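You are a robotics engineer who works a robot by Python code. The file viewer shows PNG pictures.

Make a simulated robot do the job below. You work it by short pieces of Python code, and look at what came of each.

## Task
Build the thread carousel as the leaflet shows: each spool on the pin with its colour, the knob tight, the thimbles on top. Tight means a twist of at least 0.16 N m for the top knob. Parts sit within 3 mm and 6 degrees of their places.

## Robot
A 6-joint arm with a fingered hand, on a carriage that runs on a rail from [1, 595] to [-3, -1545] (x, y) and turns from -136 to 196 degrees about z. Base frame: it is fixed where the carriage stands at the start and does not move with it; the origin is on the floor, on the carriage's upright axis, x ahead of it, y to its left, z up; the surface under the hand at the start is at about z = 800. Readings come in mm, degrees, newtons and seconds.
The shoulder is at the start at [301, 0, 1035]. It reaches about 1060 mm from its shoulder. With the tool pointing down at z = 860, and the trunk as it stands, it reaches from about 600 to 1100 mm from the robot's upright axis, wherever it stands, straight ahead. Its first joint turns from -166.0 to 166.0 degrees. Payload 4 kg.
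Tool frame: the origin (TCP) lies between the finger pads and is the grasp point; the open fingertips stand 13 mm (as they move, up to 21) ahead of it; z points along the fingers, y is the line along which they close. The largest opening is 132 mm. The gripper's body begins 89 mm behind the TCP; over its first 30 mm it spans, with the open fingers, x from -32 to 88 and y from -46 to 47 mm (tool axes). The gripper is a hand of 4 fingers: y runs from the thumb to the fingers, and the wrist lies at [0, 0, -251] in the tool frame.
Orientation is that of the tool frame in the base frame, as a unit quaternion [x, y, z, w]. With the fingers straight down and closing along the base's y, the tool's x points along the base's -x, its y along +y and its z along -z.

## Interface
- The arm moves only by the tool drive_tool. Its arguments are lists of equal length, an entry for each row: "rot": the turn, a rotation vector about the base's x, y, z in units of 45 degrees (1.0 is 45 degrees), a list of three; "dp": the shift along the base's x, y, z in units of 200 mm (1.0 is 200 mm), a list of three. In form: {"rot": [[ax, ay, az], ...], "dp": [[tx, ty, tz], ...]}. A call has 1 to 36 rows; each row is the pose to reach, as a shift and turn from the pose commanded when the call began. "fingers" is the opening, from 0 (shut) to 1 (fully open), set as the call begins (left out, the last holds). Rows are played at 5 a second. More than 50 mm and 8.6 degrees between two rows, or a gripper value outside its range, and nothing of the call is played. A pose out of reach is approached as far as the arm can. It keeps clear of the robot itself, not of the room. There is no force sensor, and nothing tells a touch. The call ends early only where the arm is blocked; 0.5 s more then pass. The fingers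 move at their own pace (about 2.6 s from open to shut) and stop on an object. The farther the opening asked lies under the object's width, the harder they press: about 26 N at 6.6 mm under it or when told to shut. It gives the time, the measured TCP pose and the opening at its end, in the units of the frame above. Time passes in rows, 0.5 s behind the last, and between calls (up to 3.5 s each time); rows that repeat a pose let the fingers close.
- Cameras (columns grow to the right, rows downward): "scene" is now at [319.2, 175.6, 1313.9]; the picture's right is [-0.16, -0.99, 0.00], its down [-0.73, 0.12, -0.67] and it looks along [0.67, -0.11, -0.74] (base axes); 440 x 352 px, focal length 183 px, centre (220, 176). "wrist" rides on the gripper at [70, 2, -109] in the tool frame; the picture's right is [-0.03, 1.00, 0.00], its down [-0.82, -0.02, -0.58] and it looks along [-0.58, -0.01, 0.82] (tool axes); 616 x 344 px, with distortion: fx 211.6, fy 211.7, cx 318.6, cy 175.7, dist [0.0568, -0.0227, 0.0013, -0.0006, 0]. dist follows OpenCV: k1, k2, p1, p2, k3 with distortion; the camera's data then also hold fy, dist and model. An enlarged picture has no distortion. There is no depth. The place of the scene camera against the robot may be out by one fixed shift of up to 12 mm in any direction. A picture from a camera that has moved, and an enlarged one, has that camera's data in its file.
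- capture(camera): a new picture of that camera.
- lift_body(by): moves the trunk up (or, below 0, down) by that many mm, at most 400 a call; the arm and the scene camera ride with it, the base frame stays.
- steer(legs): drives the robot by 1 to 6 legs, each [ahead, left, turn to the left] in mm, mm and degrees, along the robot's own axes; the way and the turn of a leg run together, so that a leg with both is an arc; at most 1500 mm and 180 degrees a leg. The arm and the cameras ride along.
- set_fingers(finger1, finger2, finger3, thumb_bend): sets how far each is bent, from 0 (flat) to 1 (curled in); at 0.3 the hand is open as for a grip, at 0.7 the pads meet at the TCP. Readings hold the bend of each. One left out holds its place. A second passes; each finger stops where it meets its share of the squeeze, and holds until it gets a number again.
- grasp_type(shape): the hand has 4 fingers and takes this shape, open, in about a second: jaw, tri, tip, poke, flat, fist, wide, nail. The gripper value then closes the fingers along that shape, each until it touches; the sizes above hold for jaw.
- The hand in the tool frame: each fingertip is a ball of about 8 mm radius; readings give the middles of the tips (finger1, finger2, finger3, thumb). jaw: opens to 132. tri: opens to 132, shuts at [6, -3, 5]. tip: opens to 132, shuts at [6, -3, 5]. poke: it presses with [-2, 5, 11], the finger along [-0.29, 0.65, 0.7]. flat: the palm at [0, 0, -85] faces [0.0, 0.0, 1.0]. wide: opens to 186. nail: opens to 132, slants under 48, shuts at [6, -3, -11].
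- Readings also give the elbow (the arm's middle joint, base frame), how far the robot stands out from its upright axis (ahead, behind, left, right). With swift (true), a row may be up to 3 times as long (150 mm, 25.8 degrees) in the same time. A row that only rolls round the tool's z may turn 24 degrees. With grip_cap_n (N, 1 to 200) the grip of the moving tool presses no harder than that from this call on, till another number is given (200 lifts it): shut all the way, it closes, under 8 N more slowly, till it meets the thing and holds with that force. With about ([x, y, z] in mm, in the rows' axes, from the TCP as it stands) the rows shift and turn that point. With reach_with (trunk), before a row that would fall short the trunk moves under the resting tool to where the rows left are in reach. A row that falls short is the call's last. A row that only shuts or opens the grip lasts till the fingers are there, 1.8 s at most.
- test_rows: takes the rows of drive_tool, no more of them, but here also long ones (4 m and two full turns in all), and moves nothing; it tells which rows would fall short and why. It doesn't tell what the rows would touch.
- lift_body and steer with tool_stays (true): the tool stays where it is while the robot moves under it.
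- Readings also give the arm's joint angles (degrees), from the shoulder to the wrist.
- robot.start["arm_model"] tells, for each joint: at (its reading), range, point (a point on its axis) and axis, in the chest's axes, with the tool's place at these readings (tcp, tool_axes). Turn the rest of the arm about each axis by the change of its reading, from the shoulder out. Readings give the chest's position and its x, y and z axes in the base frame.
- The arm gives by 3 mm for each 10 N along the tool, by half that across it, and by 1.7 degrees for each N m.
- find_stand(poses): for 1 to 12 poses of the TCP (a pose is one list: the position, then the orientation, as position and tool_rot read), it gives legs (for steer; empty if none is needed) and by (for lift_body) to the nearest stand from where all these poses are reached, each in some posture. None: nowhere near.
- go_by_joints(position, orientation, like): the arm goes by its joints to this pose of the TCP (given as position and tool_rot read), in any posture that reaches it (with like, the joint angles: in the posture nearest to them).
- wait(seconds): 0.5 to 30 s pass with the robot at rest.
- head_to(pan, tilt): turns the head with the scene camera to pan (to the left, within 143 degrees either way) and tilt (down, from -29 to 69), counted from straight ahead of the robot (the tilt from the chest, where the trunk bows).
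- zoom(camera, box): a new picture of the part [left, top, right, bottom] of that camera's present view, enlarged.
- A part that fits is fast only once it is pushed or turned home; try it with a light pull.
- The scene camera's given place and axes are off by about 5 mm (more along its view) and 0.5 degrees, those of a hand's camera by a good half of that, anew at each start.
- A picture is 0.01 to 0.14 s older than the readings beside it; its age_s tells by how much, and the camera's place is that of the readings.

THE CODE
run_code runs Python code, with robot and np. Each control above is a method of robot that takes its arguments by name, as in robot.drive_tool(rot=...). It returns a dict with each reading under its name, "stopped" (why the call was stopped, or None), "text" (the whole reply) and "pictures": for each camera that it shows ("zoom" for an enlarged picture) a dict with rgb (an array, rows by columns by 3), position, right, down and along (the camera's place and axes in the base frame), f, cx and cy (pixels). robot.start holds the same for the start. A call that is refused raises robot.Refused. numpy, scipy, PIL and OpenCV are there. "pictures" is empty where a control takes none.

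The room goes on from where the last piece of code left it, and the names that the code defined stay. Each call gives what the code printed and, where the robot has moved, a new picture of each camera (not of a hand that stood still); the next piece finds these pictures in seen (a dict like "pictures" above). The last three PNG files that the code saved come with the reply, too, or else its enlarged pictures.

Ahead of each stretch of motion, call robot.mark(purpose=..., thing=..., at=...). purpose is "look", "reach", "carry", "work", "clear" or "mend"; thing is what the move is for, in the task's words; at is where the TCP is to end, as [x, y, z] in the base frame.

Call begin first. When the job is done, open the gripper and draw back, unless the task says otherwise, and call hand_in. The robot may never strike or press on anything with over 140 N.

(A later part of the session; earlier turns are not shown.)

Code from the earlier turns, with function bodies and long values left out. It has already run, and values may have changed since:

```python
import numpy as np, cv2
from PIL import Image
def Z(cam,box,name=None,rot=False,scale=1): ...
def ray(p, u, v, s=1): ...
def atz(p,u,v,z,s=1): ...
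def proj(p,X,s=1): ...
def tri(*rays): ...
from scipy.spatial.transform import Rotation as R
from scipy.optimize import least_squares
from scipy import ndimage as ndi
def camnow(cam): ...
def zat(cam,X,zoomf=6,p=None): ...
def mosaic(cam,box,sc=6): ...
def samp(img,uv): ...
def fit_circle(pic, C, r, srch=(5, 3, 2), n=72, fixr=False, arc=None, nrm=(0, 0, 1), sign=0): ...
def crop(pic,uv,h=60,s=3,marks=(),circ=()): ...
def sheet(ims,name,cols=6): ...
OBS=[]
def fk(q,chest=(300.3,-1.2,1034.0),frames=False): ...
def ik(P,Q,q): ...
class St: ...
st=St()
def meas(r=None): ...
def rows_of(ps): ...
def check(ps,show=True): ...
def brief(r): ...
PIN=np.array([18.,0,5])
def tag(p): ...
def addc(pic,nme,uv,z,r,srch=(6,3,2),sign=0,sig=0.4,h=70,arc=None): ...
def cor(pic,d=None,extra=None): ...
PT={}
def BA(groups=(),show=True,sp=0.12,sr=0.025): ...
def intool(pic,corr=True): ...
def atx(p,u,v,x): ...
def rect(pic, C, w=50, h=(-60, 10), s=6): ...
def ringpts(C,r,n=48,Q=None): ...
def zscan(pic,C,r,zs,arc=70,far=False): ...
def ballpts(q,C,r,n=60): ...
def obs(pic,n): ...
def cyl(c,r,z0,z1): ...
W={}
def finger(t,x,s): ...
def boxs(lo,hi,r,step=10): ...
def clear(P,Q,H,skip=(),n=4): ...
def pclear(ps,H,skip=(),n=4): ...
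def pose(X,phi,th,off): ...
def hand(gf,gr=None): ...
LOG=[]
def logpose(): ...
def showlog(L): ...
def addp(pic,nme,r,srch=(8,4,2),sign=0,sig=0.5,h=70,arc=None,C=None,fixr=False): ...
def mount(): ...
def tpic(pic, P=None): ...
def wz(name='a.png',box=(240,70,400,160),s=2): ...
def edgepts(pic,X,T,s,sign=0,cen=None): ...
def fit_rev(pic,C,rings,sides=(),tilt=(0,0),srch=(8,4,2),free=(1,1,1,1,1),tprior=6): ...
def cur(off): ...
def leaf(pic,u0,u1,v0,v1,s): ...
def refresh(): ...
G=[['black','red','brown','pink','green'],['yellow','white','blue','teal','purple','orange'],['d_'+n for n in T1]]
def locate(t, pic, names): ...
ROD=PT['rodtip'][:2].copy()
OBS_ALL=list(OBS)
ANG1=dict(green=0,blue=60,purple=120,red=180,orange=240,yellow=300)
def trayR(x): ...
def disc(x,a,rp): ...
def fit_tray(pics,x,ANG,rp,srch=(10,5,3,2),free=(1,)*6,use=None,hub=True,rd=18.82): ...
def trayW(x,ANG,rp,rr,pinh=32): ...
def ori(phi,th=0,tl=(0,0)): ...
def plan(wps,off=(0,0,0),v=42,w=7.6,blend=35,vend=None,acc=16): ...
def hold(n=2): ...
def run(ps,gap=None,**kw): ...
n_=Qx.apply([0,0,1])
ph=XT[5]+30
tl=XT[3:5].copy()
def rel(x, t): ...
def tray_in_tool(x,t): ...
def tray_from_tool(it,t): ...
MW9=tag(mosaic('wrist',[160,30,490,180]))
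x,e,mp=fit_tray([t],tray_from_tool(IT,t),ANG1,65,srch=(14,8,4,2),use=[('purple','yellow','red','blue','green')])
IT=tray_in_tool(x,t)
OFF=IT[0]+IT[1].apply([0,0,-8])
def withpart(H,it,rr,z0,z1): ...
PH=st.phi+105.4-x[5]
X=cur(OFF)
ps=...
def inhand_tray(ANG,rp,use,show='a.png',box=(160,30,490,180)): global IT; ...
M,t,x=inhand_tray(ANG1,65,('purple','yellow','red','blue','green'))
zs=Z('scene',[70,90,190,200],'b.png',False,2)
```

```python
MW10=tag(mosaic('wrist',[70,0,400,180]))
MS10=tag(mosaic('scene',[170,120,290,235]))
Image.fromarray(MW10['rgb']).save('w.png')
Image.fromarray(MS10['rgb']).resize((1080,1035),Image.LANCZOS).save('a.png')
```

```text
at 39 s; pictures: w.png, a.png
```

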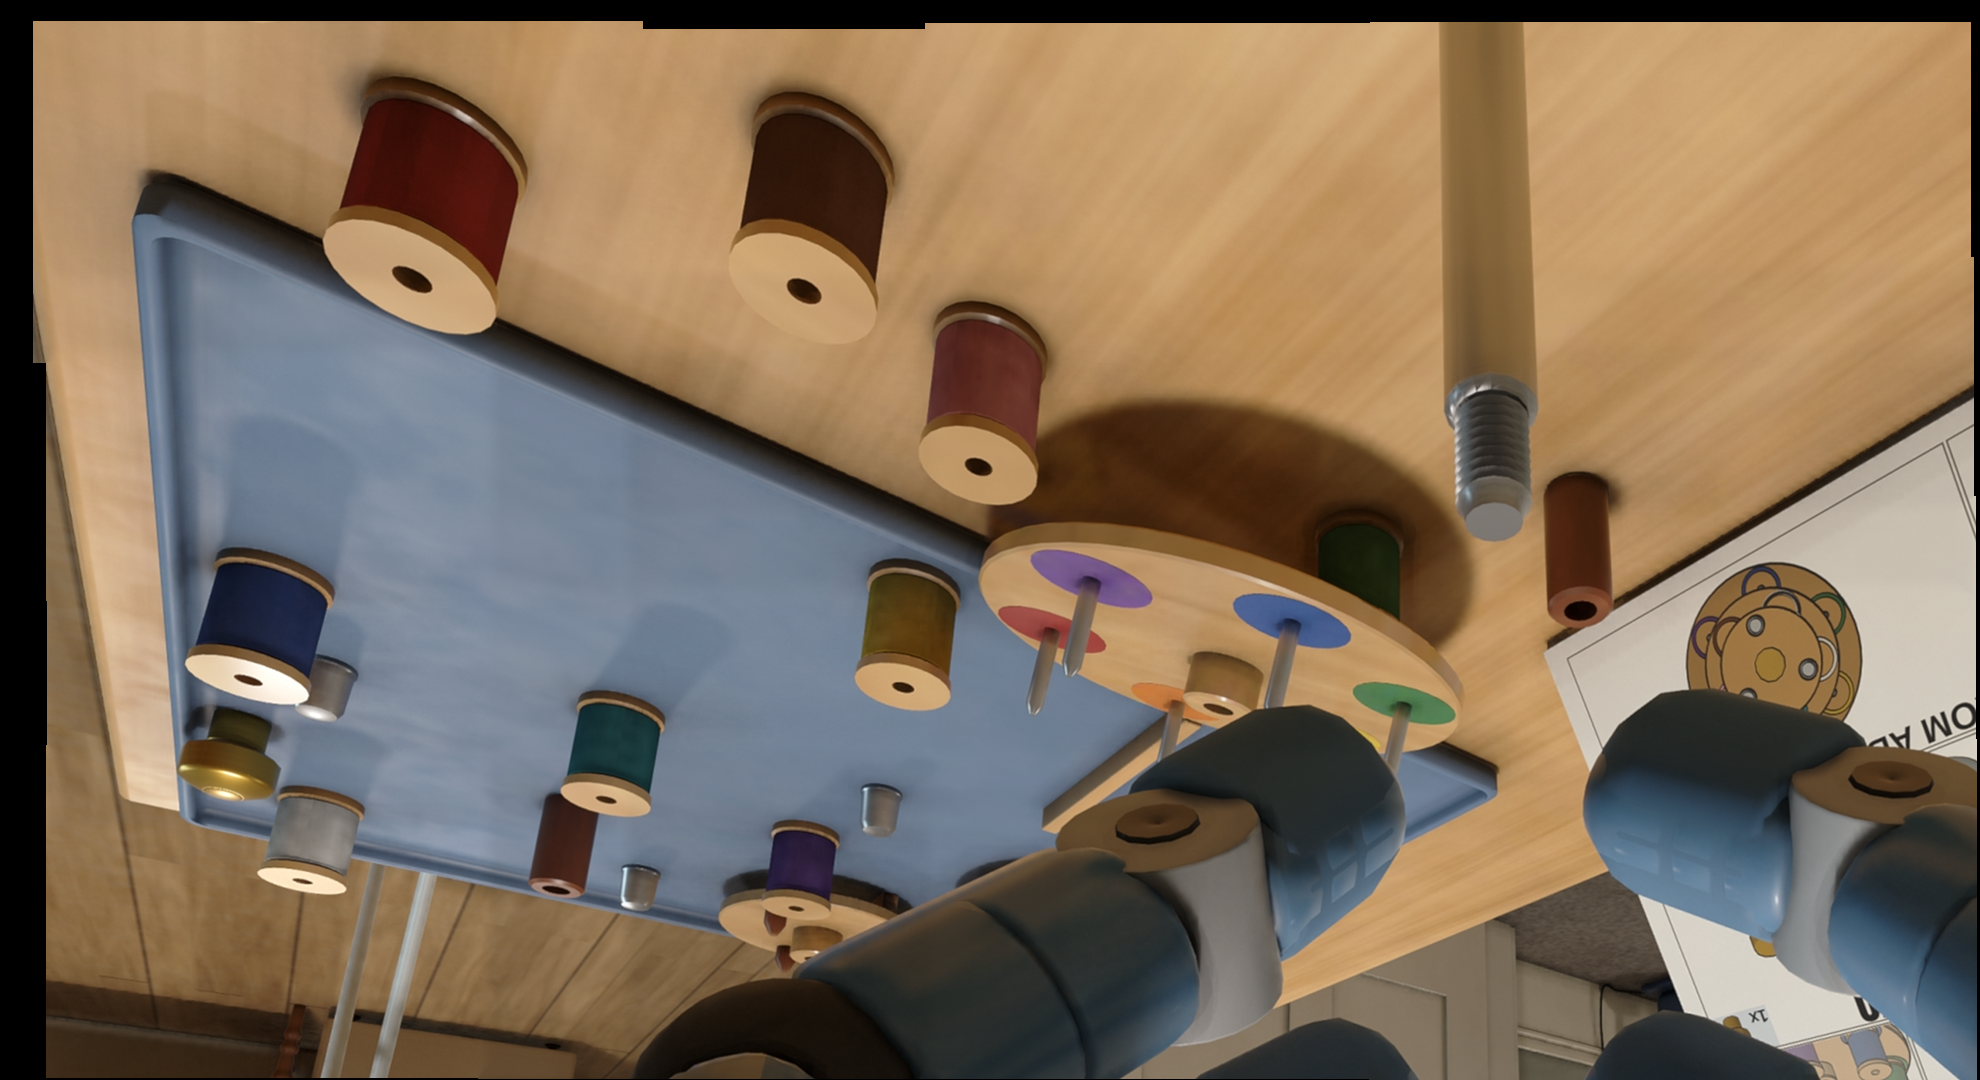

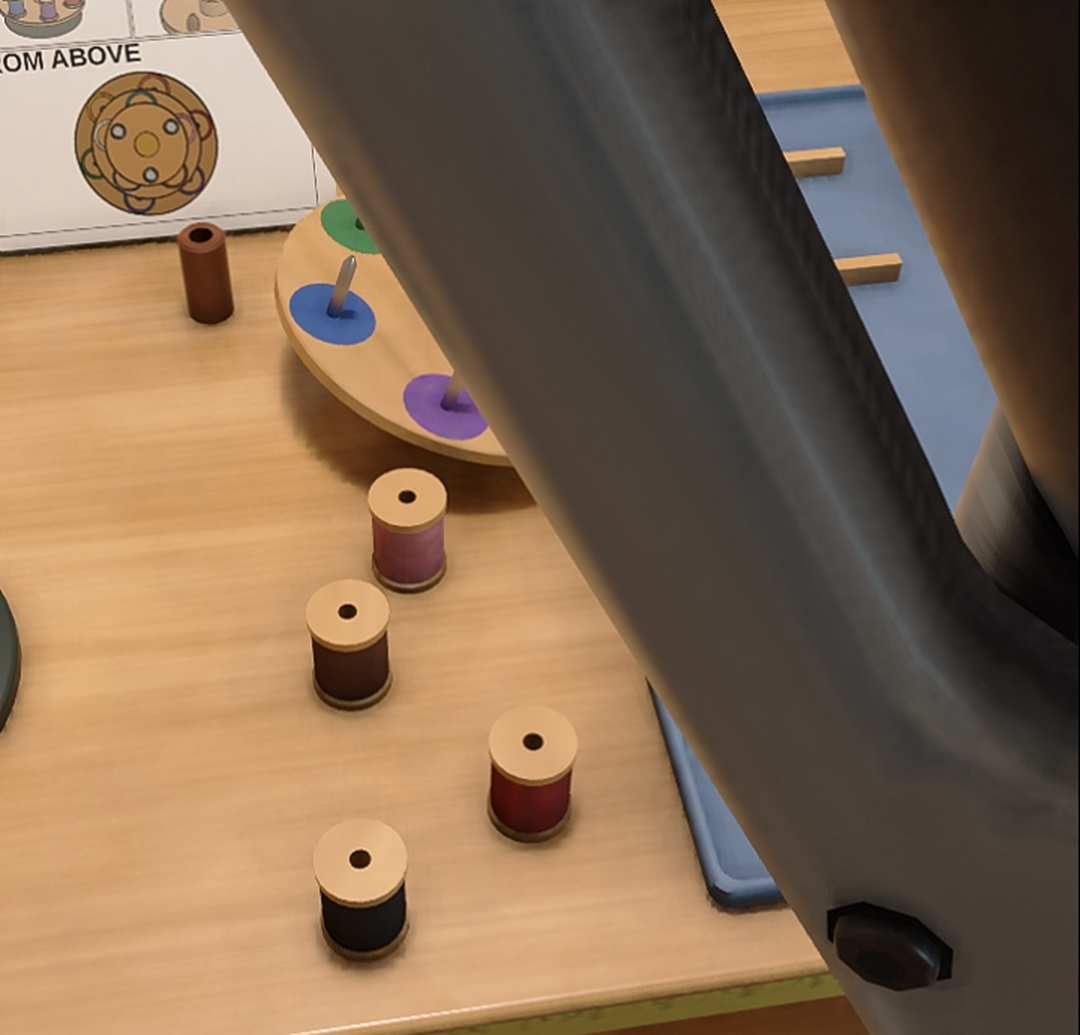

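View /workdir/runs/start0/w.png

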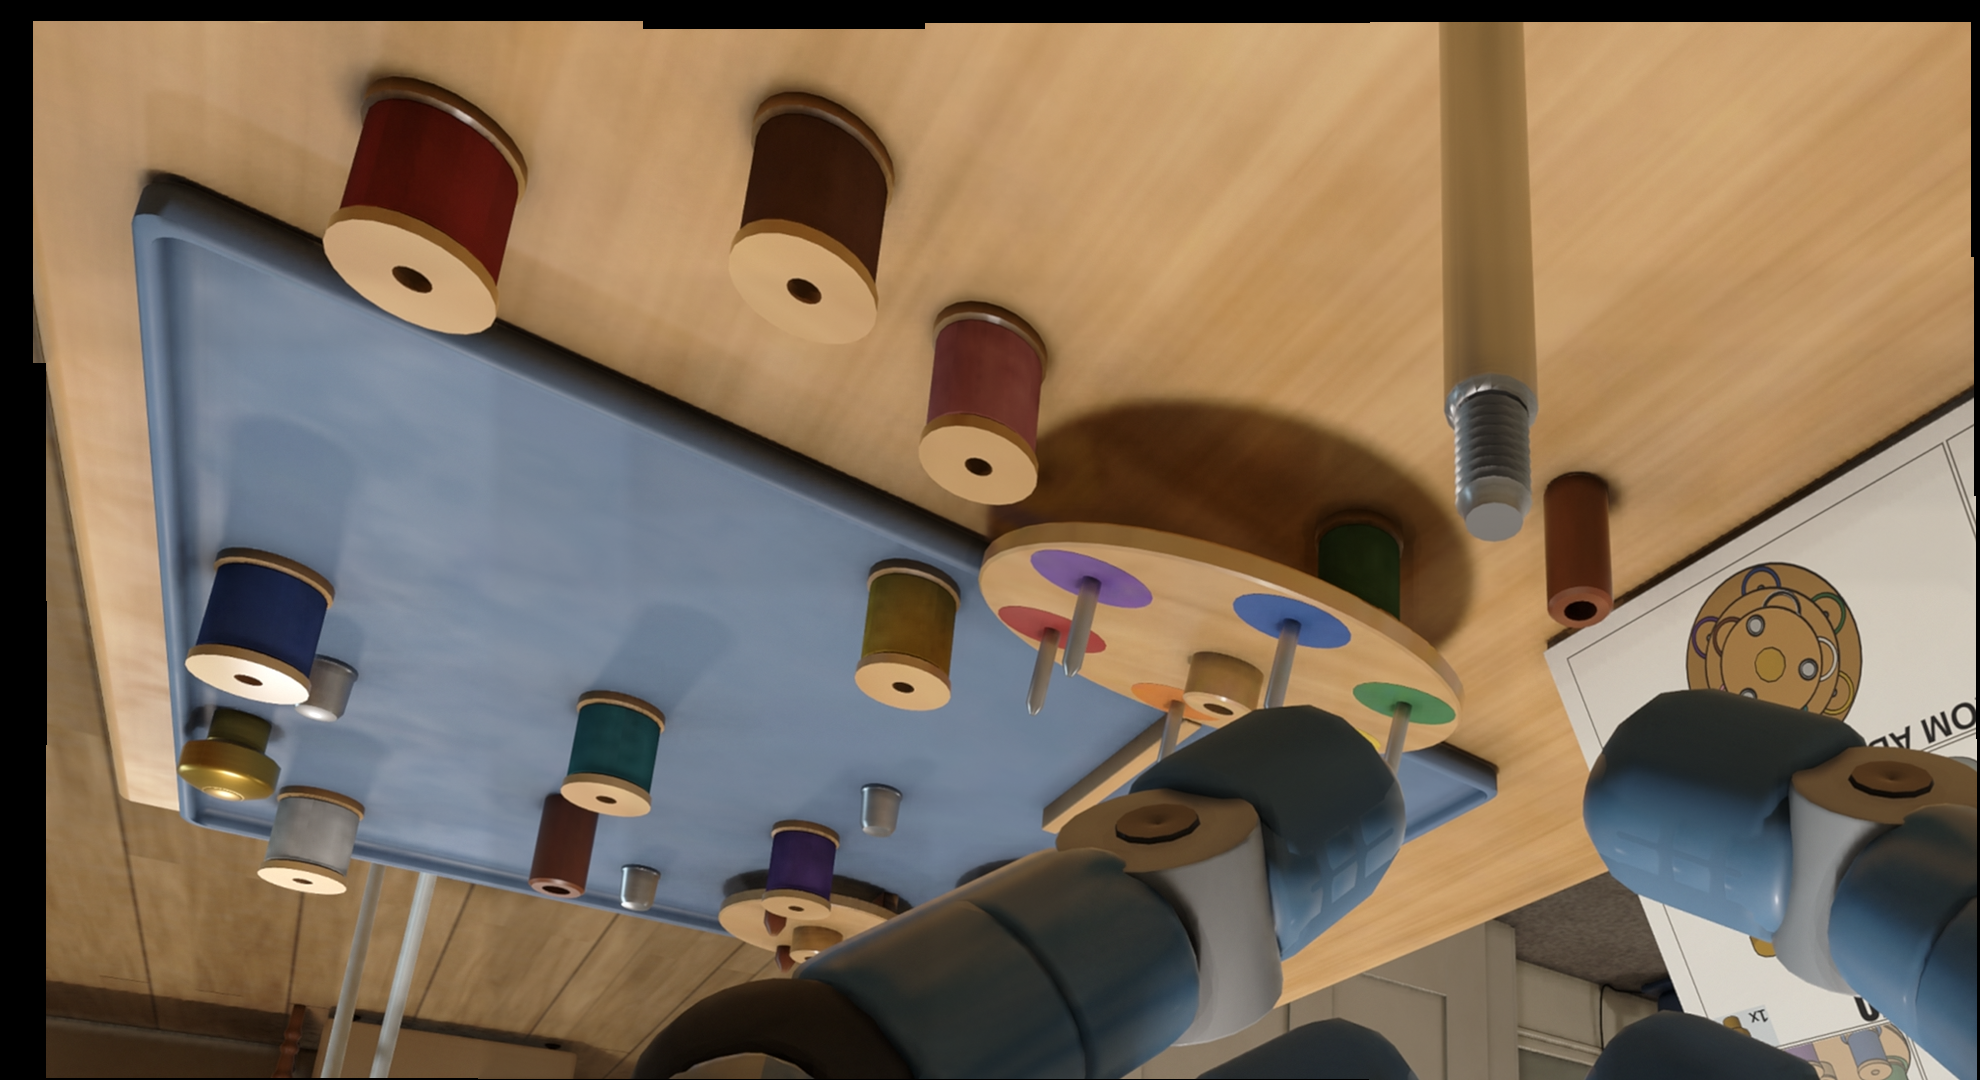

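```python
OBS[:]=OBS_ALL
ims=[]
for n in('red','brown','pink','yellow','teal','blue','white','purple'): addp(MW10,n,3.5,srch=(8,4,2),sign=1)
for n in('sleeveL','sleeveR'): addp(MW10,n,5.4,srch=(8,4,2),sign=1)
addp(MW10,'rodtip',2.85,srch=(12,6,3,2),sig=1)
sheet(ims,'b.png')
BA(G,show=['rodtip','pink','yellow'],sp=0.45,sr=0.06); print(mount()[0])
qs,qw=cor(MS10),cor(MW10)
px=[(qs,1/1.5,dict(blue=(333,313),purple=(449,406))),(qw,1,dict(blue=(1291,622),green=(1404,704),purple=(1091,578),red=(1051,630),orange=(1177,702)))]
x=least_squares(lambda x:np.concatenate([proj(p,disc(x,ANG1[n],65))[0]-np.array(uv)*k for p,k,D in px for n,uv in D.items()]),[880,80,840,10,0,30]).x; print(x.round(1))
x,e,mp=fit_tray([qs,qw],x,ANG1,65,use=[('blue','purple'),('blue','green','purple','red')]); print(x.round(2),e)
XT=x.copy(); n_=trayR(XT).apply([0,0,1]); print(n_)
sheet([crop(MS10,(280,220),150,2,[mp[0]]),crop(MW10,(1230,650),300,1,[mp[1]])],'a.png')
```

```text
wrist red [639.27 104.82 841.64] 2.45 0.38
wrist brown [705.6  159.72 841.59] 3.52 0.07
wrist pink [758.53 130.41 841.6 ] 3.46 0.05
wrist yellow [780.35  13.98 847.62] 3.39 0.06
wrist teal [ 721.19 -150.14  847.62] 3.36 0.05
wrist blue [ 614.44 -129.37  847.61] -0.14 0.04
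wrist white [ 634.5  -333.58  847.61] 3.36 0.13
wrist purple [ 813.73 -225.1   847.64] 3.33 0.08
wrist sleeveL [930.06 201.47 845.46] 7.22 0.4
wrist sleeveR [ 721.23 -261.57  851.41] 5.14 0.11
wrist rodtip [ 731.45  357.94 1011.21] 1.44 0.73
scene [-1.86 -8.33 -1.65 -0.3  -0.2  -0.1 ] [1.27 1.22 1.24 0.06 0.12 0.08]
wrist [-1.76 -0.72  1.04  0.   -0.13  0.29] [0.78 1.14 0.91 0.05 0.1  0.07]
views [[0.11, 0.35, -0.21, -0.02, -0.02, 0.02], [-0.06, 0.15, 0.16, -0.14, -0.08, -0.25], [-0.41, 1.01, 0.38, 0.22, 0.26, 0.05], [-0.37, -1.33, -0.6, -0.04, 0.0, 0.0], [0.58, -0.9, -0.15, 0.05, -0.03, 0.04], [0.15, 0.1, 0.37, 0.0, 0.03, -0.01]]
rms 1.1 outliers [('wrist', 'rodtip', [-1.9, 7.2]), ('wrist', 'red', [-2.8, 6.9]), ('wrist', 'blue', [0.3, -6.2]), ('wrist', 'sleeveL', [-4.1, -0.1]), ('wrist', 'rodtip', [1.7, -2.1])]
pink [759.01 125.77 841.47] [0.59 0.51 1.27]
rodtip [ 730.97  357.6  1012.9 ] [0.75 0.75 1.26]
yellow [780.79   8.   847.66] [0.58 0.51 1.29]
[  69.6174786     0.61343738 -107.95984423]
[867.4  83.  836.5  17.7  -1.9  42. ]
[867.41  83.45 836.56  17.69  -1.82  42.02] 0.35
[-0.0313206  -0.30382153  0.952214  ]
at 39 s; pictures: b.png, a.png
```

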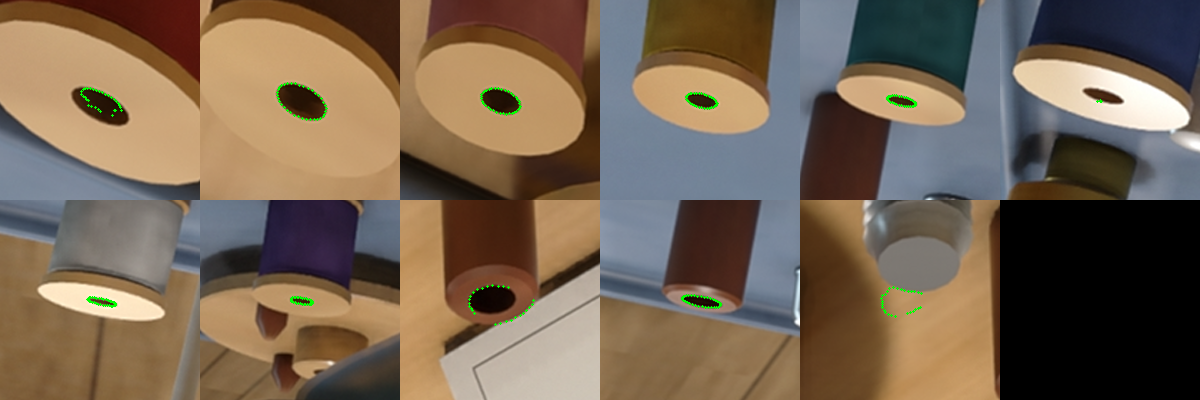

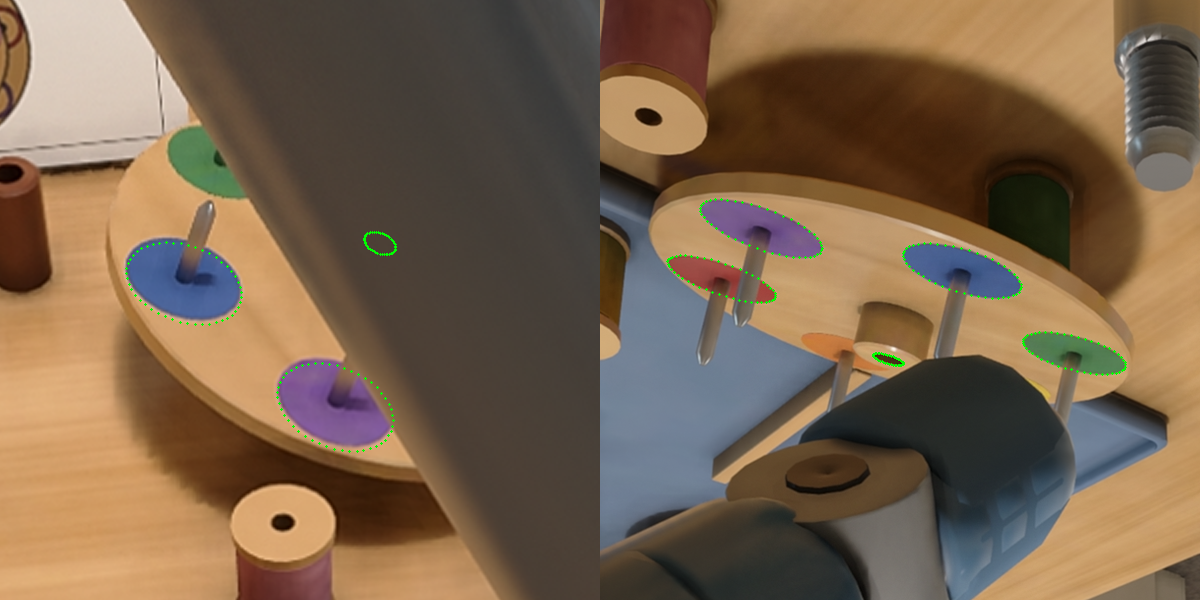

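```python
ims=[]
for n,uv,r0 in(('red',(412,279),3.5),('blue',(248,680),3.5),('sleeveL',(1580,610),5.4)): addc(MW10,n,uv,PT[n][2],r0,srch=(4,2),sign=1,sig=0.5)
addc(MW10,'rodtip',(1494,521),1011.2,2.85,srch=(4,2),sig=1)
sheet(ims,'b.png')
BA(G,show=['rodtip','pink','yellow'],sp=0.5,sr=0.15); print(mount()[0])
showlog(LOG[6:])
```

```text
wrist red [640.3 100.7 841.3] 3.56 0.06
wrist blue [ 615.8 -131.6  847.8] 3.45 0.08
wrist sleeveL [930.8 199.7 845.1] 5.35 0.05
wrist rodtip [ 732.3  361.1 1011.2] 2.91 0.1
scene [-2.66 -9.12 -2.79 -0.26 -0.17 -0.19] [1.33 1.31 1.32 0.06 0.12 0.09]
wrist [-1.01  0.25 -0.45 -0.02 -0.07  0.2 ] [0.82 1.21 1.   0.07 0.12 0.09]
views [[-0.06, 0.0, 0.05, -0.04, -0.09, 0.01], [-0.23, 2.39, -0.52, -0.01, -0.02, -0.13], [0.4, 0.07, 0.48, 0.02, 0.07, 0.04], [-0.53, -0.96, -0.28, -0.03, 0.01, -0.01], [0.48, -0.43, 0.13, 0.07, -0.01, 0.09], [-0.07, 0.19, 0.1, -0.0, 0.03, 0.02]]
rms 0.29 outliers []
pink [759.53 126.25 843.12] [0.62 0.54 1.39]
rodtip [ 732.28  359.14 1012.74] [0.77 0.79 1.37]
yellow [781.61   8.31 849.24] [0.64 0.54 1.4 ]
[  69.67302612    1.36677753 -109.73822273]
(array([  69.16,    2.23, -109.7 ]), array([-27.41, -28.03,  88.3 ])) (array([  69.12,    2.45, -109.48]), array([-27.37, -28.18,  88.42])) (array([  70.16,    3.14, -110.19]), array([-27.45, -28.05,  88.35]))
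(array([  68.39,    3.01, -109.46]), array([-27.43, -28.1 ,  88.24])) (array([  68.49,    3.48, -109.49]), array([-27.39, -28.25,  88.36])) (array([  68.16,    3.27, -110.81]), array([-27.42, -28.15,  88.29]))
(array([  69.78,    2.49, -110.36]), array([-27.42, -28.09,  88.28])) (array([  69.85,    2.03, -109.1 ]), array([-27.47, -28.45,  88.27])) (array([  70.38,    0.88, -111.35]), array([-27.39, -28.16,  88.19]))
(array([  69.52,    1.7 , -108.56]), array([-27.23, -28.04,  88.22])) (array([  69.85,    1.96, -109.05]), array([-27.38, -28.37,  88.28])) (array([  70.31,    1.45, -110.21]), array([-27.31, -28.19,  88.26]))
(array([  69.47,    1.24, -109.25]), array([-27.32, -27.96,  88.29])) (array([  69.66,    0.99, -109.41]), array([-27.18, -28.33,  88.44])) (array([  70.46,    0.77, -111.6 ]), array([-27.34, -28.  ,  88.35]))
(array([  70.06,    2.46, -108.4 ]), array([-27.36, -28.06,  88.17])) (array([  69.89,    3.34, -109.05]), array([-27.3 , -28.44,  88.25])) (array([  70.1 ,    2.3 , -109.92]), array([-27.4 , -28.13,  88.23]))
(array([  70.83,    1.39, -108.49]), array([-27.51, -28.24,  88.28])) (array([  69.18,    3.12, -111.23]), array([-27.3 , -28.31,  88.23])) (array([  70.14,    2.27, -110.95]), array([-27.43, -28.03,  88.24]))
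(array([  69.92,    2.19, -107.99]), array([-27.42, -27.94,  88.23])) (array([  69.83,    1.42, -108.37]), array([-27.32, -27.96,  88.52])) (array([  70.62,    0.94, -109.8 ]), array([-27.43, -28.07,  88.17]))
(array([  70.22,    2.63, -108.96]), array([-27.54, -27.92,  88.26])) (array([  70.61,    3.51, -108.97]), array([-27.35, -28.32,  88.66])) (array([  69.93,    4.09, -109.44]), array([-27.43, -28.05,  88.38]))
at 39 s; pictures: b.png
```

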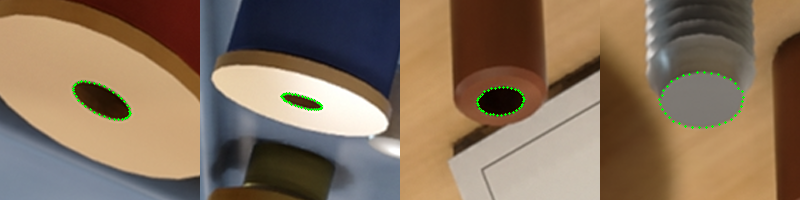

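```python
def selfloc(pic,names=None,sp=1.5,sr=0.2):
    ob=[o for o in OBS if o[0] is pic and (names is None or o[1] in names) and o[1] in PT]
    X=np.array([PT[o[1]] for o in ob]); uv=np.array([o[2:4] for o in ob]); sg=np.array([o[4] for o in ob])[:,None]
    s=least_squares(lambda d:np.r_[((proj(cor(pic,None,d),X)-uv)/sg).ravel(),d[:3]/sp,d[3:]/sr],np.zeros(6),loss='soft_l1')
    return cor(pic,None,s.x),s.x
qw,d=selfloc(MW10); print(d.round(2)); qs=cor(MS10)
x,e,mp=fit_tray([qs,qw],XT,ANG1,65,use=[('blue','purple'),('blue','green','purple','red')]); print(x.round(2),e)
XT=x.copy(); n_=trayR(XT).apply([0,0,1]); ph=XT[5]+30; tl=XT[3:5].copy()
u_=R.from_rotvec(np.radians([*tl,0])).apply([np.cos(np.radians(ph)),np.sin(np.radians(ph)),0])
W['hub1plate']=trayW(XT,ANG1,65,85.4); W['hub1']=[cyl(XT[:3]+trayR(XT).apply([0,0,h]),12.3,XT[2]+h-2,XT[2]+h+2) for h in(2,6,10,14)]
Gp=XT[:3]+n_*14.5-u_*2.5
ps=plan([((790,230,1045),110,39),(Gp+n_*70,ph,39,None,tl),(Gp+n_*25,ph,39,20,tl),(Gp,ph,39,8,tl)],off=PIN,blend=50); check(ps); print(pclear(ps,hand(36),(),8))
robot.mark(purpose='mend',thing='big tray',at=ps[-1][0].round().tolist())
r=run(ps,gap=36)
pw=logpose()
def seetray(x0,ANG,rp,use,show='a.png',box=(160,30,490,180),srch=(16,8,4,2)):
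    M=tag(mosaic('wrist',list(box))); t=tpic(M)
    x,e,mp=fit_tray([t],x0,ANG,rp,srch=srch,use=[use]); print('tray',x.round(2),e,'pinch',rel(x,t),'bottom',(x[:3]+trayR(x).apply([0,0,-8])).round(2),'shift',(t['position']-cor(M)['position']).round(2))
    if show: Image.fromarray(crop(M,proj(t,x[:3]+trayR(x).apply([0,0,6]))[0],420,1.0,mp)).save(show)
    return M,t,x
M,t,x=seetray(XT,ANG1,65,('purple','yellow','red','blue','green'),srch=(24,14,8,4,2))
```

```text
[-0.25  2.46 -0.62 -0.01 -0.01 -0.12]
[867.19  84.1  840.87  17.52  -1.7   42.16] 0.17
15 rows; end q [-14.  42.  90. -19.  64.  41.] margins [111.  76.  53. 124.  37. 131.] max step 5.1
[(4.3, 'th', 'hub1plate', 14), (4.5, 'f1', 'hub1plate', 14), (5.1, 'f1', 'hub1', 14), (5.1, 'th', 'hub1', 14), (14.9, 'f2', 'hub1plate', 14), (14.9, 'f3', 'hub1plate', 14), (25.0, 'f2', 'hub1', 14), (25.1, 'f3', 'hub1', 14)]
t 42.8 P [863.   61.7 865.3] errP [ 0.7  -1.37  0.05] errR [ 0.2   0.03 -0.01] gap 37.2 stop None q [-13.7, 42.4, 0.0, 89.7, -18.6, 63.7, 40.9] chest [300.4, -1.2, 1034.0]
   tips [[18.1, 25.7, 5.1], [-18.1, 26.0, 4.2], [-17.4, -25.5, 5.4], [18.5, -25.5, 4.6]] bend [0.59, 0.59, 0.59, 0.59]
tray [867.34  83.73 840.46  17.66  -1.8   42.2 ] 0.86 pinch [-2.   -0.26 14.82] bottom [867.59  86.15 832.84] shift [-0.41 -0.35 -0.23]
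at 43 s; pictures: scene, wrist, a.png
```

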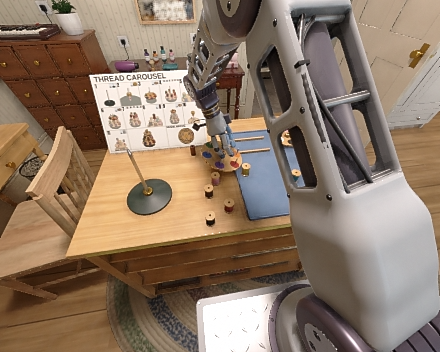

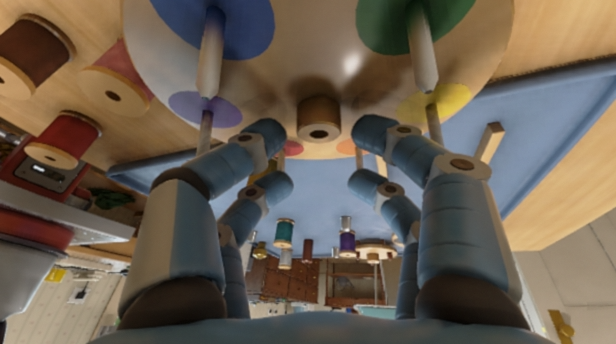

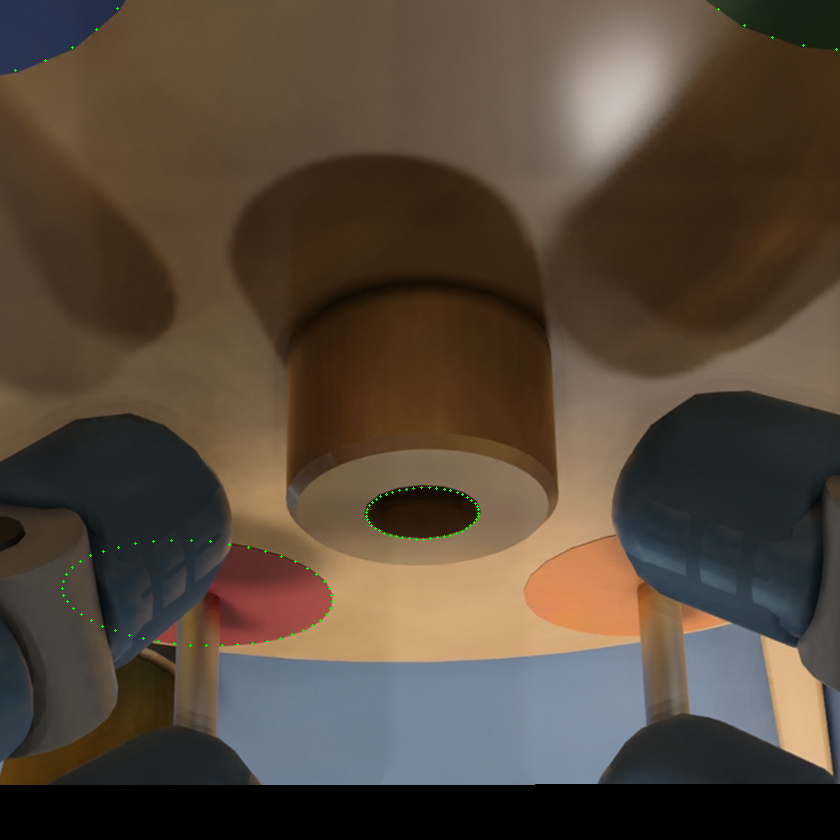

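```python
_MP,_MR=mount()
def mount(): return _MP,_MR
n_=trayR(x).apply([0,0,1])
r=run(plan([(cur(PIN)-n_*5.2-u_*0.6,ph,39,3,tl)],off=PIN),grip_cap_n=9)
M,t,x=seetray(x,ANG1,65,('purple','yellow','red','blue','green'),show=None)
r=robot.set_fingers(finger1=0.72,thumb_bend=0.72); st.r=r; brief(r)
M,t,x=seetray(x,ANG1,65,('purple','yellow','red','blue','green'))
```

```text
t 43.7 P [862.3  64.2 860.3] errP [0.02 0.1  0.18] errR [ 0.11 -0.04  0.01] gap 37.2 stop None q [-13.8, 42.9, 0.0, 89.7, -18.6, 63.2, 41.1] chest [300.3, -1.2, 1034.0]
   tips [[18.1, 25.7, 5.1], [-18.1, 26.0, 4.2], [-17.4, -25.5, 5.4], [18.5, -25.5, 4.6]] bend [0.59, 0.59, 0.59, 0.59]
tray [866.92  83.8  840.99  17.66  -1.75  42.24] 0.97 pinch [-2.7   0.21  9.13] bottom [867.16  86.23 833.37] shift [-0.17  0.28  0.62]
t 45.0 P [863.   64.6 860.9] errP [0.72 0.5  0.78] errR [ 0.26 -0.06 -0.  ] gap 23.8 stop None q [-13.8, 42.7, 0.0, 89.8, -18.5, 63.3, 41.0] chest [300.2, -1.2, 1034.0]
   tips [[17.4, 23.7, 6.3], [-18.1, 26.0, 4.2], [-17.4, -25.5, 5.4], [17.7, -15.8, 7.1]] bend [0.6, 0.59, 0.59, 0.68]
tray [867.    85.58 842.69  19.05  -3.47  44.18] 0.79 pinch [-4.56  0.73  8.19] bottom [867.47  88.19 835.15] shift [ 0.53 -1.72 -1.95]
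at 45 s; pictures: scene, wrist, a.png
```

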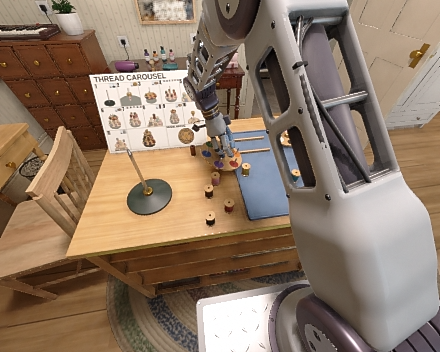

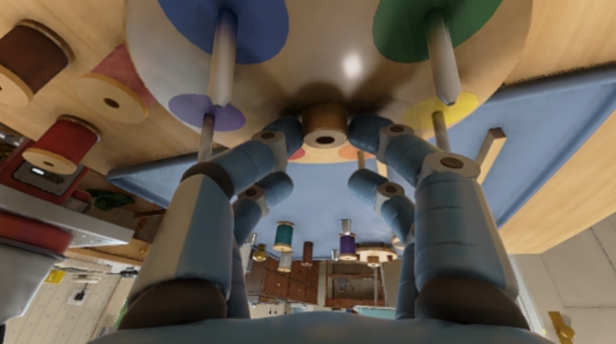

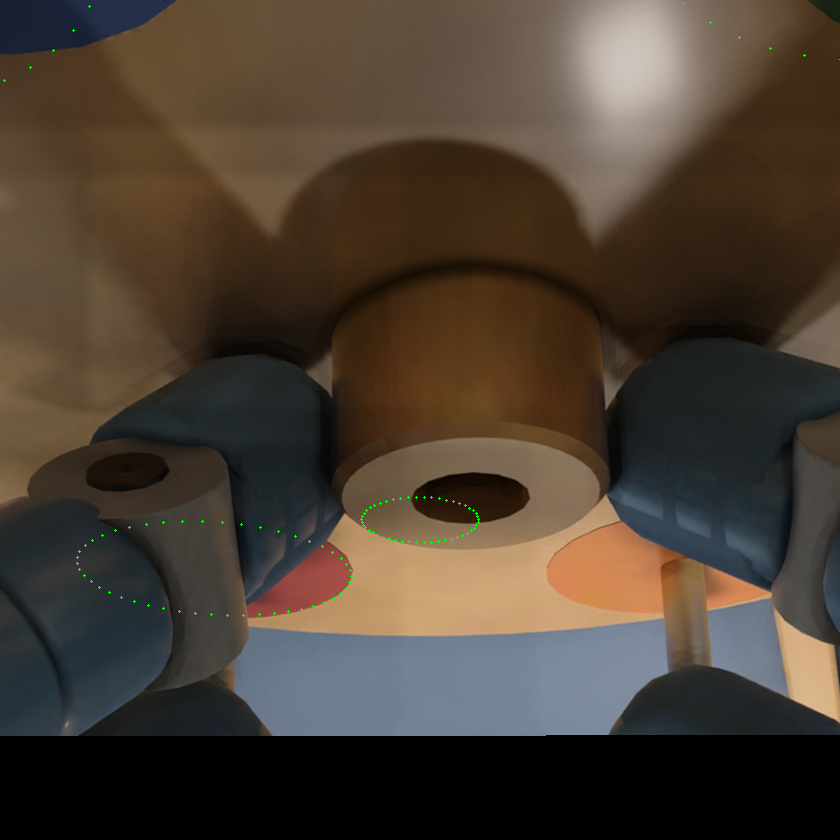

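```python
def seetray(x0,ANG,rp,use,show='a.png',box=(160,30,490,180),srch=(16,8,4,2),M=None):
    M=M or tag(mosaic('wrist',list(box))); t=tpic(M); x0=np.array(x0,float)
    # first pull the guess onto the dark hub hole
    n=trayR(x0).apply([0,0,1]); uv=proj(t,x0[:3]+n*16)[0]; g=cv2.GaussianBlur(M['rgb'].astype(np.float32).sum(2),(0,0),1.5)
    hp=proj(t,ringpts(x0[:3]+n*16,4.2,24,trayR(x0)))-uv; op=proj(t,ringpts(x0[:3]+n*16,8,24,trayR(x0)))-uv
    U,V=np.meshgrid(np.arange(-70,71,2),np.arange(-60,61,2)); f=lambda pts:np.stack([ndi.map_coordinates(g,[uv[1]+V+p[1],uv[0]+U+p[0]],order=1) for p in pts])
    sc=np.percentile(f(op),20,axis=0)-np.percentile(f(hp),85,axis=0); i=np.unravel_index(sc.argmax(),sc.shape)
    o,d=ray(t,uv[0]+U[i],uv[1]+V[i]); H=x0[:3]+n*16; x0[:3]+=o+d*((H-o)@d)-H
    x,e,mp=fit_tray([t],x0,ANG,rp,srch=srch,use=[use]); print('tray',x.round(2),e,'pinch',rel(x,t),'bottom',(x[:3]+trayR(x).apply([0,0,-8])).round(2),'shift',(t['position']-cor(M)['position']).round(2))
    if show: Image.fromarray(crop(M,proj(t,x[:3]+trayR(x).apply([0,0,6]))[0],420,1.0,mp)).save(show)
    return M,t,x
U1=('purple','yellow','red','blue','green')
x0=np.array([866.92,83.8,840.99,17.66,-1.75,42.24])
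M,t,x=seetray(x0,ANG1,65,U1,M=M,show='b.png',srch=(30,16,8,4,2))
r=robot.wait(seconds=1.0); st.r=r; brief(r)
M,t,x=seetray(x,ANG1,65,U1)
```

```text
tray [870.84  83.79 839.83  17.74  -1.68  40.21] 0.82 pinch [-3.5  -3.65 10.35] bottom [871.07  86.23 832.22] shift [ 0.53 -1.72 -1.95]
t 46.0 P [862.4  64.3 861.7] errP [0.12 0.2  1.58] errR [0.21 0.06 0.15] gap 22.5 stop None q [-13.7, 42.7, 0.0, 89.7, -18.5, 63.4, 40.8] chest [300.2, -1.2, 1034.1]
   tips [[17.6, 23.3, 6.9], [-18.1, 26.0, 4.2], [-17.4, -25.5, 5.4], [19.2, -14.5, 6.9]] bend [0.6, 0.59, 0.59, 0.68]
tray [871.15  84.01 839.36  17.67  -1.81  40.14] 0.85 pinch [-3.66 -3.91 10.89] bottom [871.4   86.44 831.74] shift [ 0.27 -1.7  -2.37]
at 46 s; pictures: scene, wrist, b.png, a.png
```

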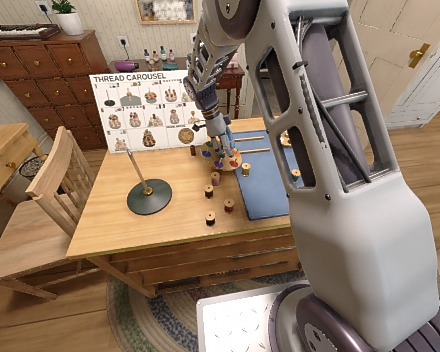

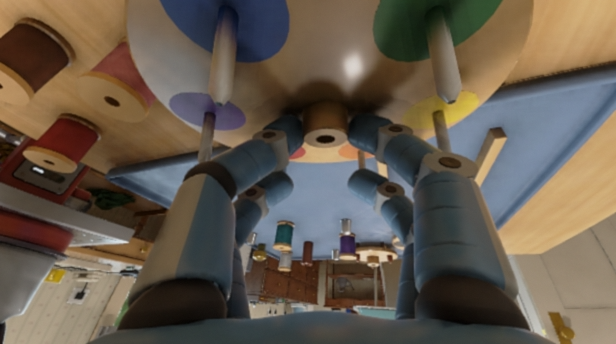

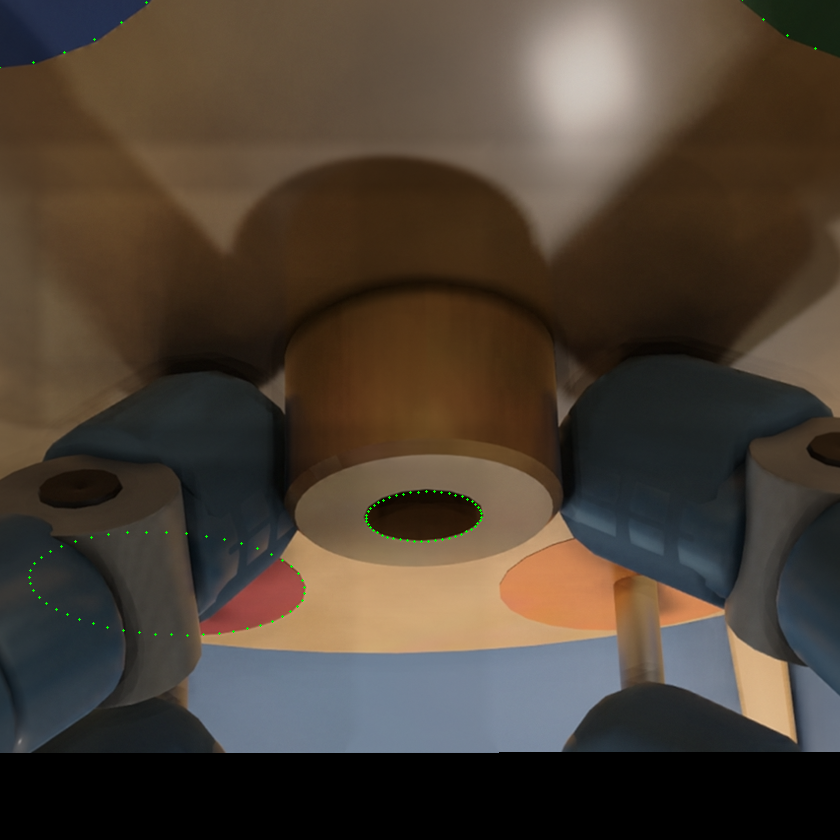

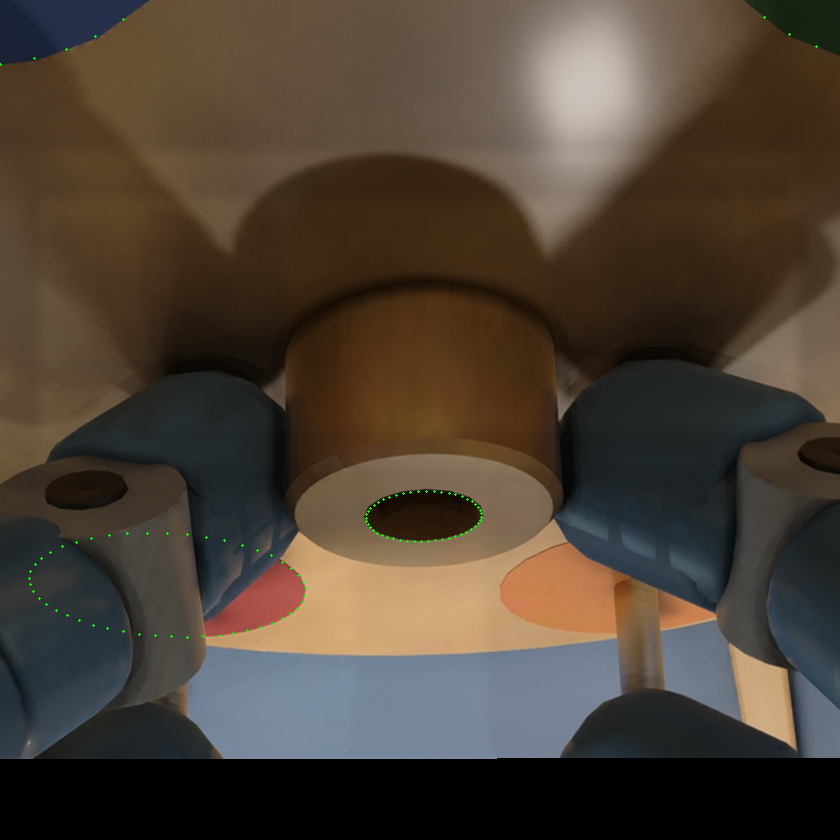

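```python
IT=tray_in_tool(x,t)
r=run(plan([(cur(PIN)+n_*6,ph,39,2.5,tl)],off=PIN))
t=tpic(tag(dict(camnow('wrist'),cam='wrist')))
M,t,x=seetray(tray_from_tool(IT,t),ANG1,65,U1,show=None)
r=robot.wait(seconds=3.0); st.r=r; brief(r)
M,t,x=seetray(x,ANG1,65,U1)
```

```text
t 47.0 P [861.9  62.9 866.4] errP [-0.19  0.62  0.56] errR [ 0.11 -0.04  0.01] gap 19.5 stop None q [-13.6, 42.3, 0.0, 89.8, -18.6, 63.7, 40.8] chest [300.3, -1.2, 1034.0]
   tips [[17.5, 22.9, 9.7], [-18.1, 26.0, 4.2], [-17.4, -25.5, 5.4], [18.7, -11.0, 8.0]] bend [0.6, 0.59, 0.59, 0.7]
tray [873.93  85.37 841.19  17.52  -1.33  40.39] 0.9 pinch [-6.36 -6.03 15.56] bottom [874.12  87.78 833.56] shift [ 0.62 -0.57  0.48]
t 50.0 P [861.9  62.9 866.5] errP [-0.19  0.62  0.66] errR [ 0.11 -0.04  0.01] gap 19.4 stop None q [-13.6, 42.3, 0.0, 89.8, -18.6, 63.7, 40.8] chest [300.3, -1.2, 1034.0]
   tips [[17.5, 22.9, 9.7], [-18.1, 26.0, 4.2], [-17.4, -25.5, 5.4], [18.7, -11.0, 8.0]] bend [0.6, 0.59, 0.59, 0.7]
tray [874.43  85.48 840.62  17.5   -1.27  40.32] 0.81 pinch [-6.45 -6.5  16.14] bottom [874.6   87.88 832.99] shift [ 0.62 -0.58  0.49]
at 50 s; pictures: scene, wrist, a.png
```

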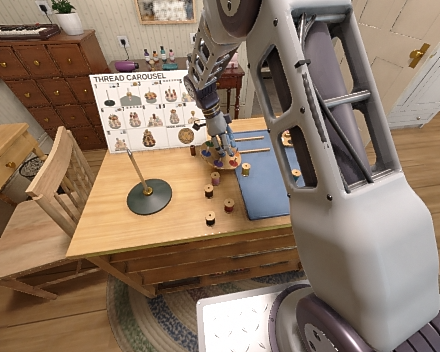

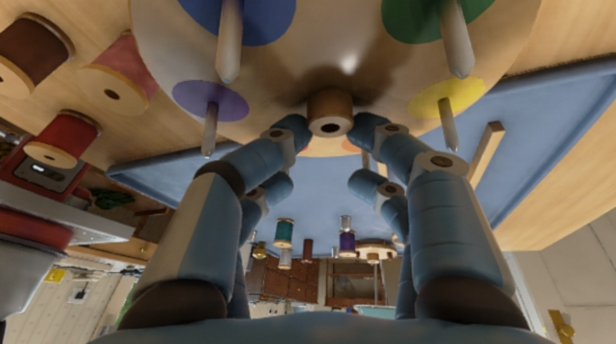

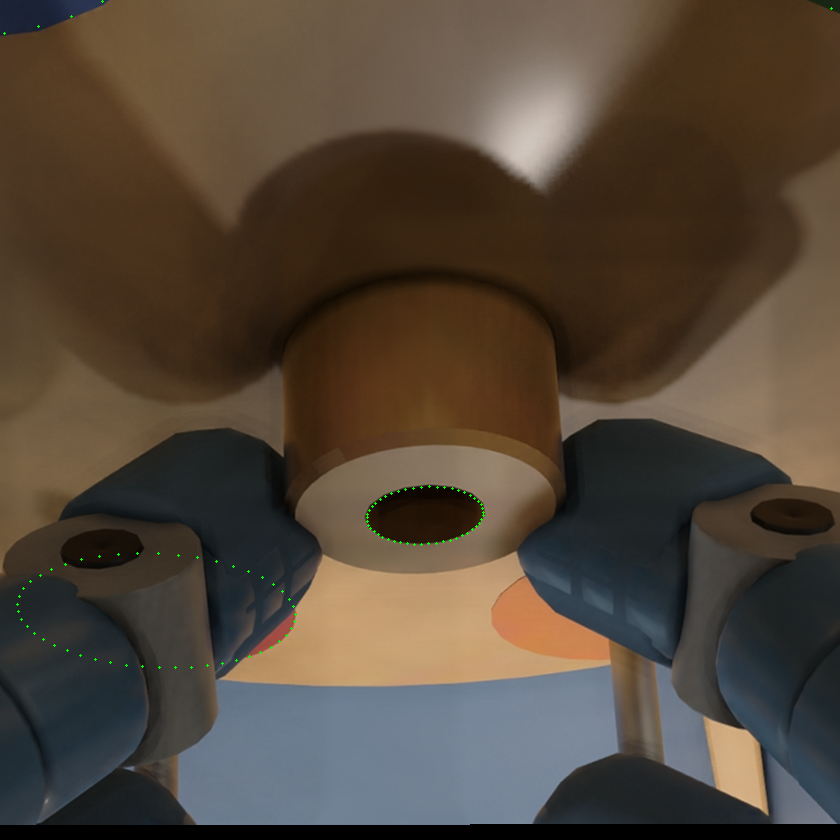

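```python
r=run(hold(1),gap=36)
M,t,x=seetray(x,ANG1,65,U1,show=None)
def to_hub(x,t,depth=-2.5,h=9.6):
    n=trayR(x).apply([0,0,1]); y=t['Qt'].apply([0,1,0]); u=np.cross(n,y); e=rel(x,t)
    return cur(PIN)+u*(depth-e[0])-y*e[1]+n*(h-e[2])
ph=x[5]+30; tl=x[3:5].copy()
r=run(plan([(to_hub(x,t),ph,39,4,tl)],off=PIN))
M,t,x=seetray(x,ANG1,65,U1)
```

```text
t 50.6 P [861.9  62.9 866.5] errP [-0.19  0.62  0.66] errR [ 0.11 -0.04  0.01] gap 11.3 stop None q [-13.6, 42.3, 0.0, 89.8, -18.6, 63.7, 40.8] chest [300.3, -1.2, 1034.0]
   tips [[17.4, 23.7, 9.0], [-18.1, 26.0, 4.2], [-17.8, -26.5, 5.3], [19.3, -11.6, 8.2]] bend [0.59, 0.59, 0.59, 0.7]
tray [874.28  85.28 840.54  17.51  -1.32  40.4 ] 0.83 pinch [-6.19 -6.42 16.16] bottom [874.46  87.68 832.91] shift [ 0.62 -0.59  0.41]
t 52.2 P [869.6  66.2 861.7] errP [0.36 0.4  1.39] errR [ 0.13  0.22 -0.1 ] gap 38.1 stop None q [-13.5, 44.4, 0.0, 86.6, -17.5, 66.1, 41.2] chest [300.3, -1.2, 1034.0]
   tips [[17.4, 26.8, 6.3], [-18.4, 30.9, 4.3], [-18.2, -31.0, 4.9], [18.4, -26.0, 4.7]] bend [0.59, 0.56, 0.56, 0.59]
tray [874.25  85.23 840.11  17.54  -1.32  40.4 ] 0.95 pinch [-2.39 -0.07  9.99] bottom [874.43  87.64 832.48] shift [ 0.61 -0.55 -1.73]
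at 52 s; pictures: scene, wrist, a.png
```

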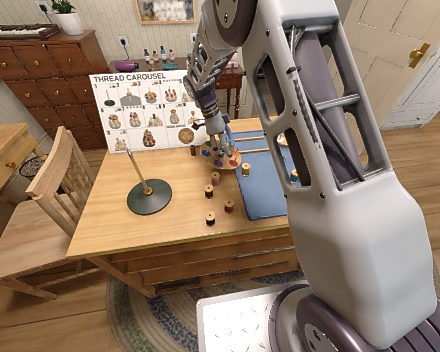

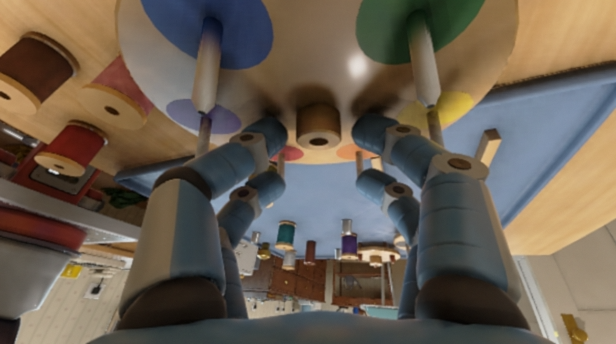

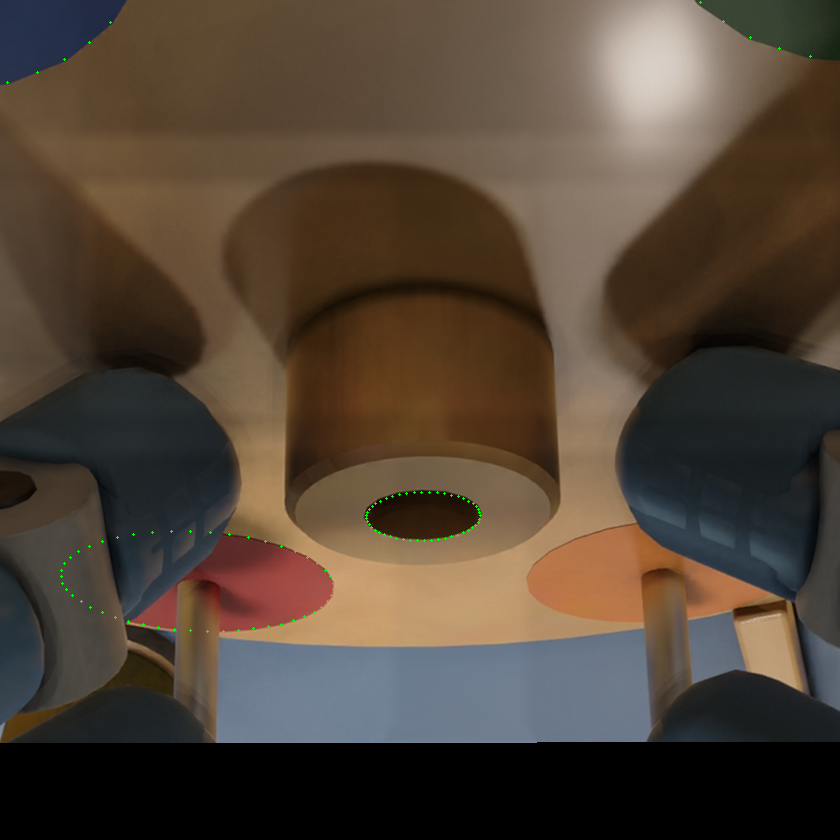

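```python
r=run(hold(5),gap=0,grip_cap_n=7.5)
M,t,x=seetray(x,ANG1,65,U1)
```

```text
t 54.1 P [869.4  65.9 861.5] errP [0.16 0.1  1.19] errR [ 0.13  0.22 -0.1 ] gap 14.6 stop None q [-13.5, 44.4, 0.0, 86.6, -17.6, 66.1, 41.2] chest [300.4, -1.2, 1034.0]
   tips [[17.8, 18.7, 5.6], [-18.0, 6.8, 4.5], [-18.4, -5.6, 5.1], [17.7, -20.2, 5.3]] bend [0.63, 0.7, 0.71, 0.63]
tray [874.53  85.35 840.23  17.5   -1.37  40.4 ] 0.91 pinch [-2.64 -0.29  9.91] bottom [874.72  87.76 832.6 ] shift [ 0.8  -0.3  -1.59]
at 54 s; pictures: scene, wrist, a.png
```

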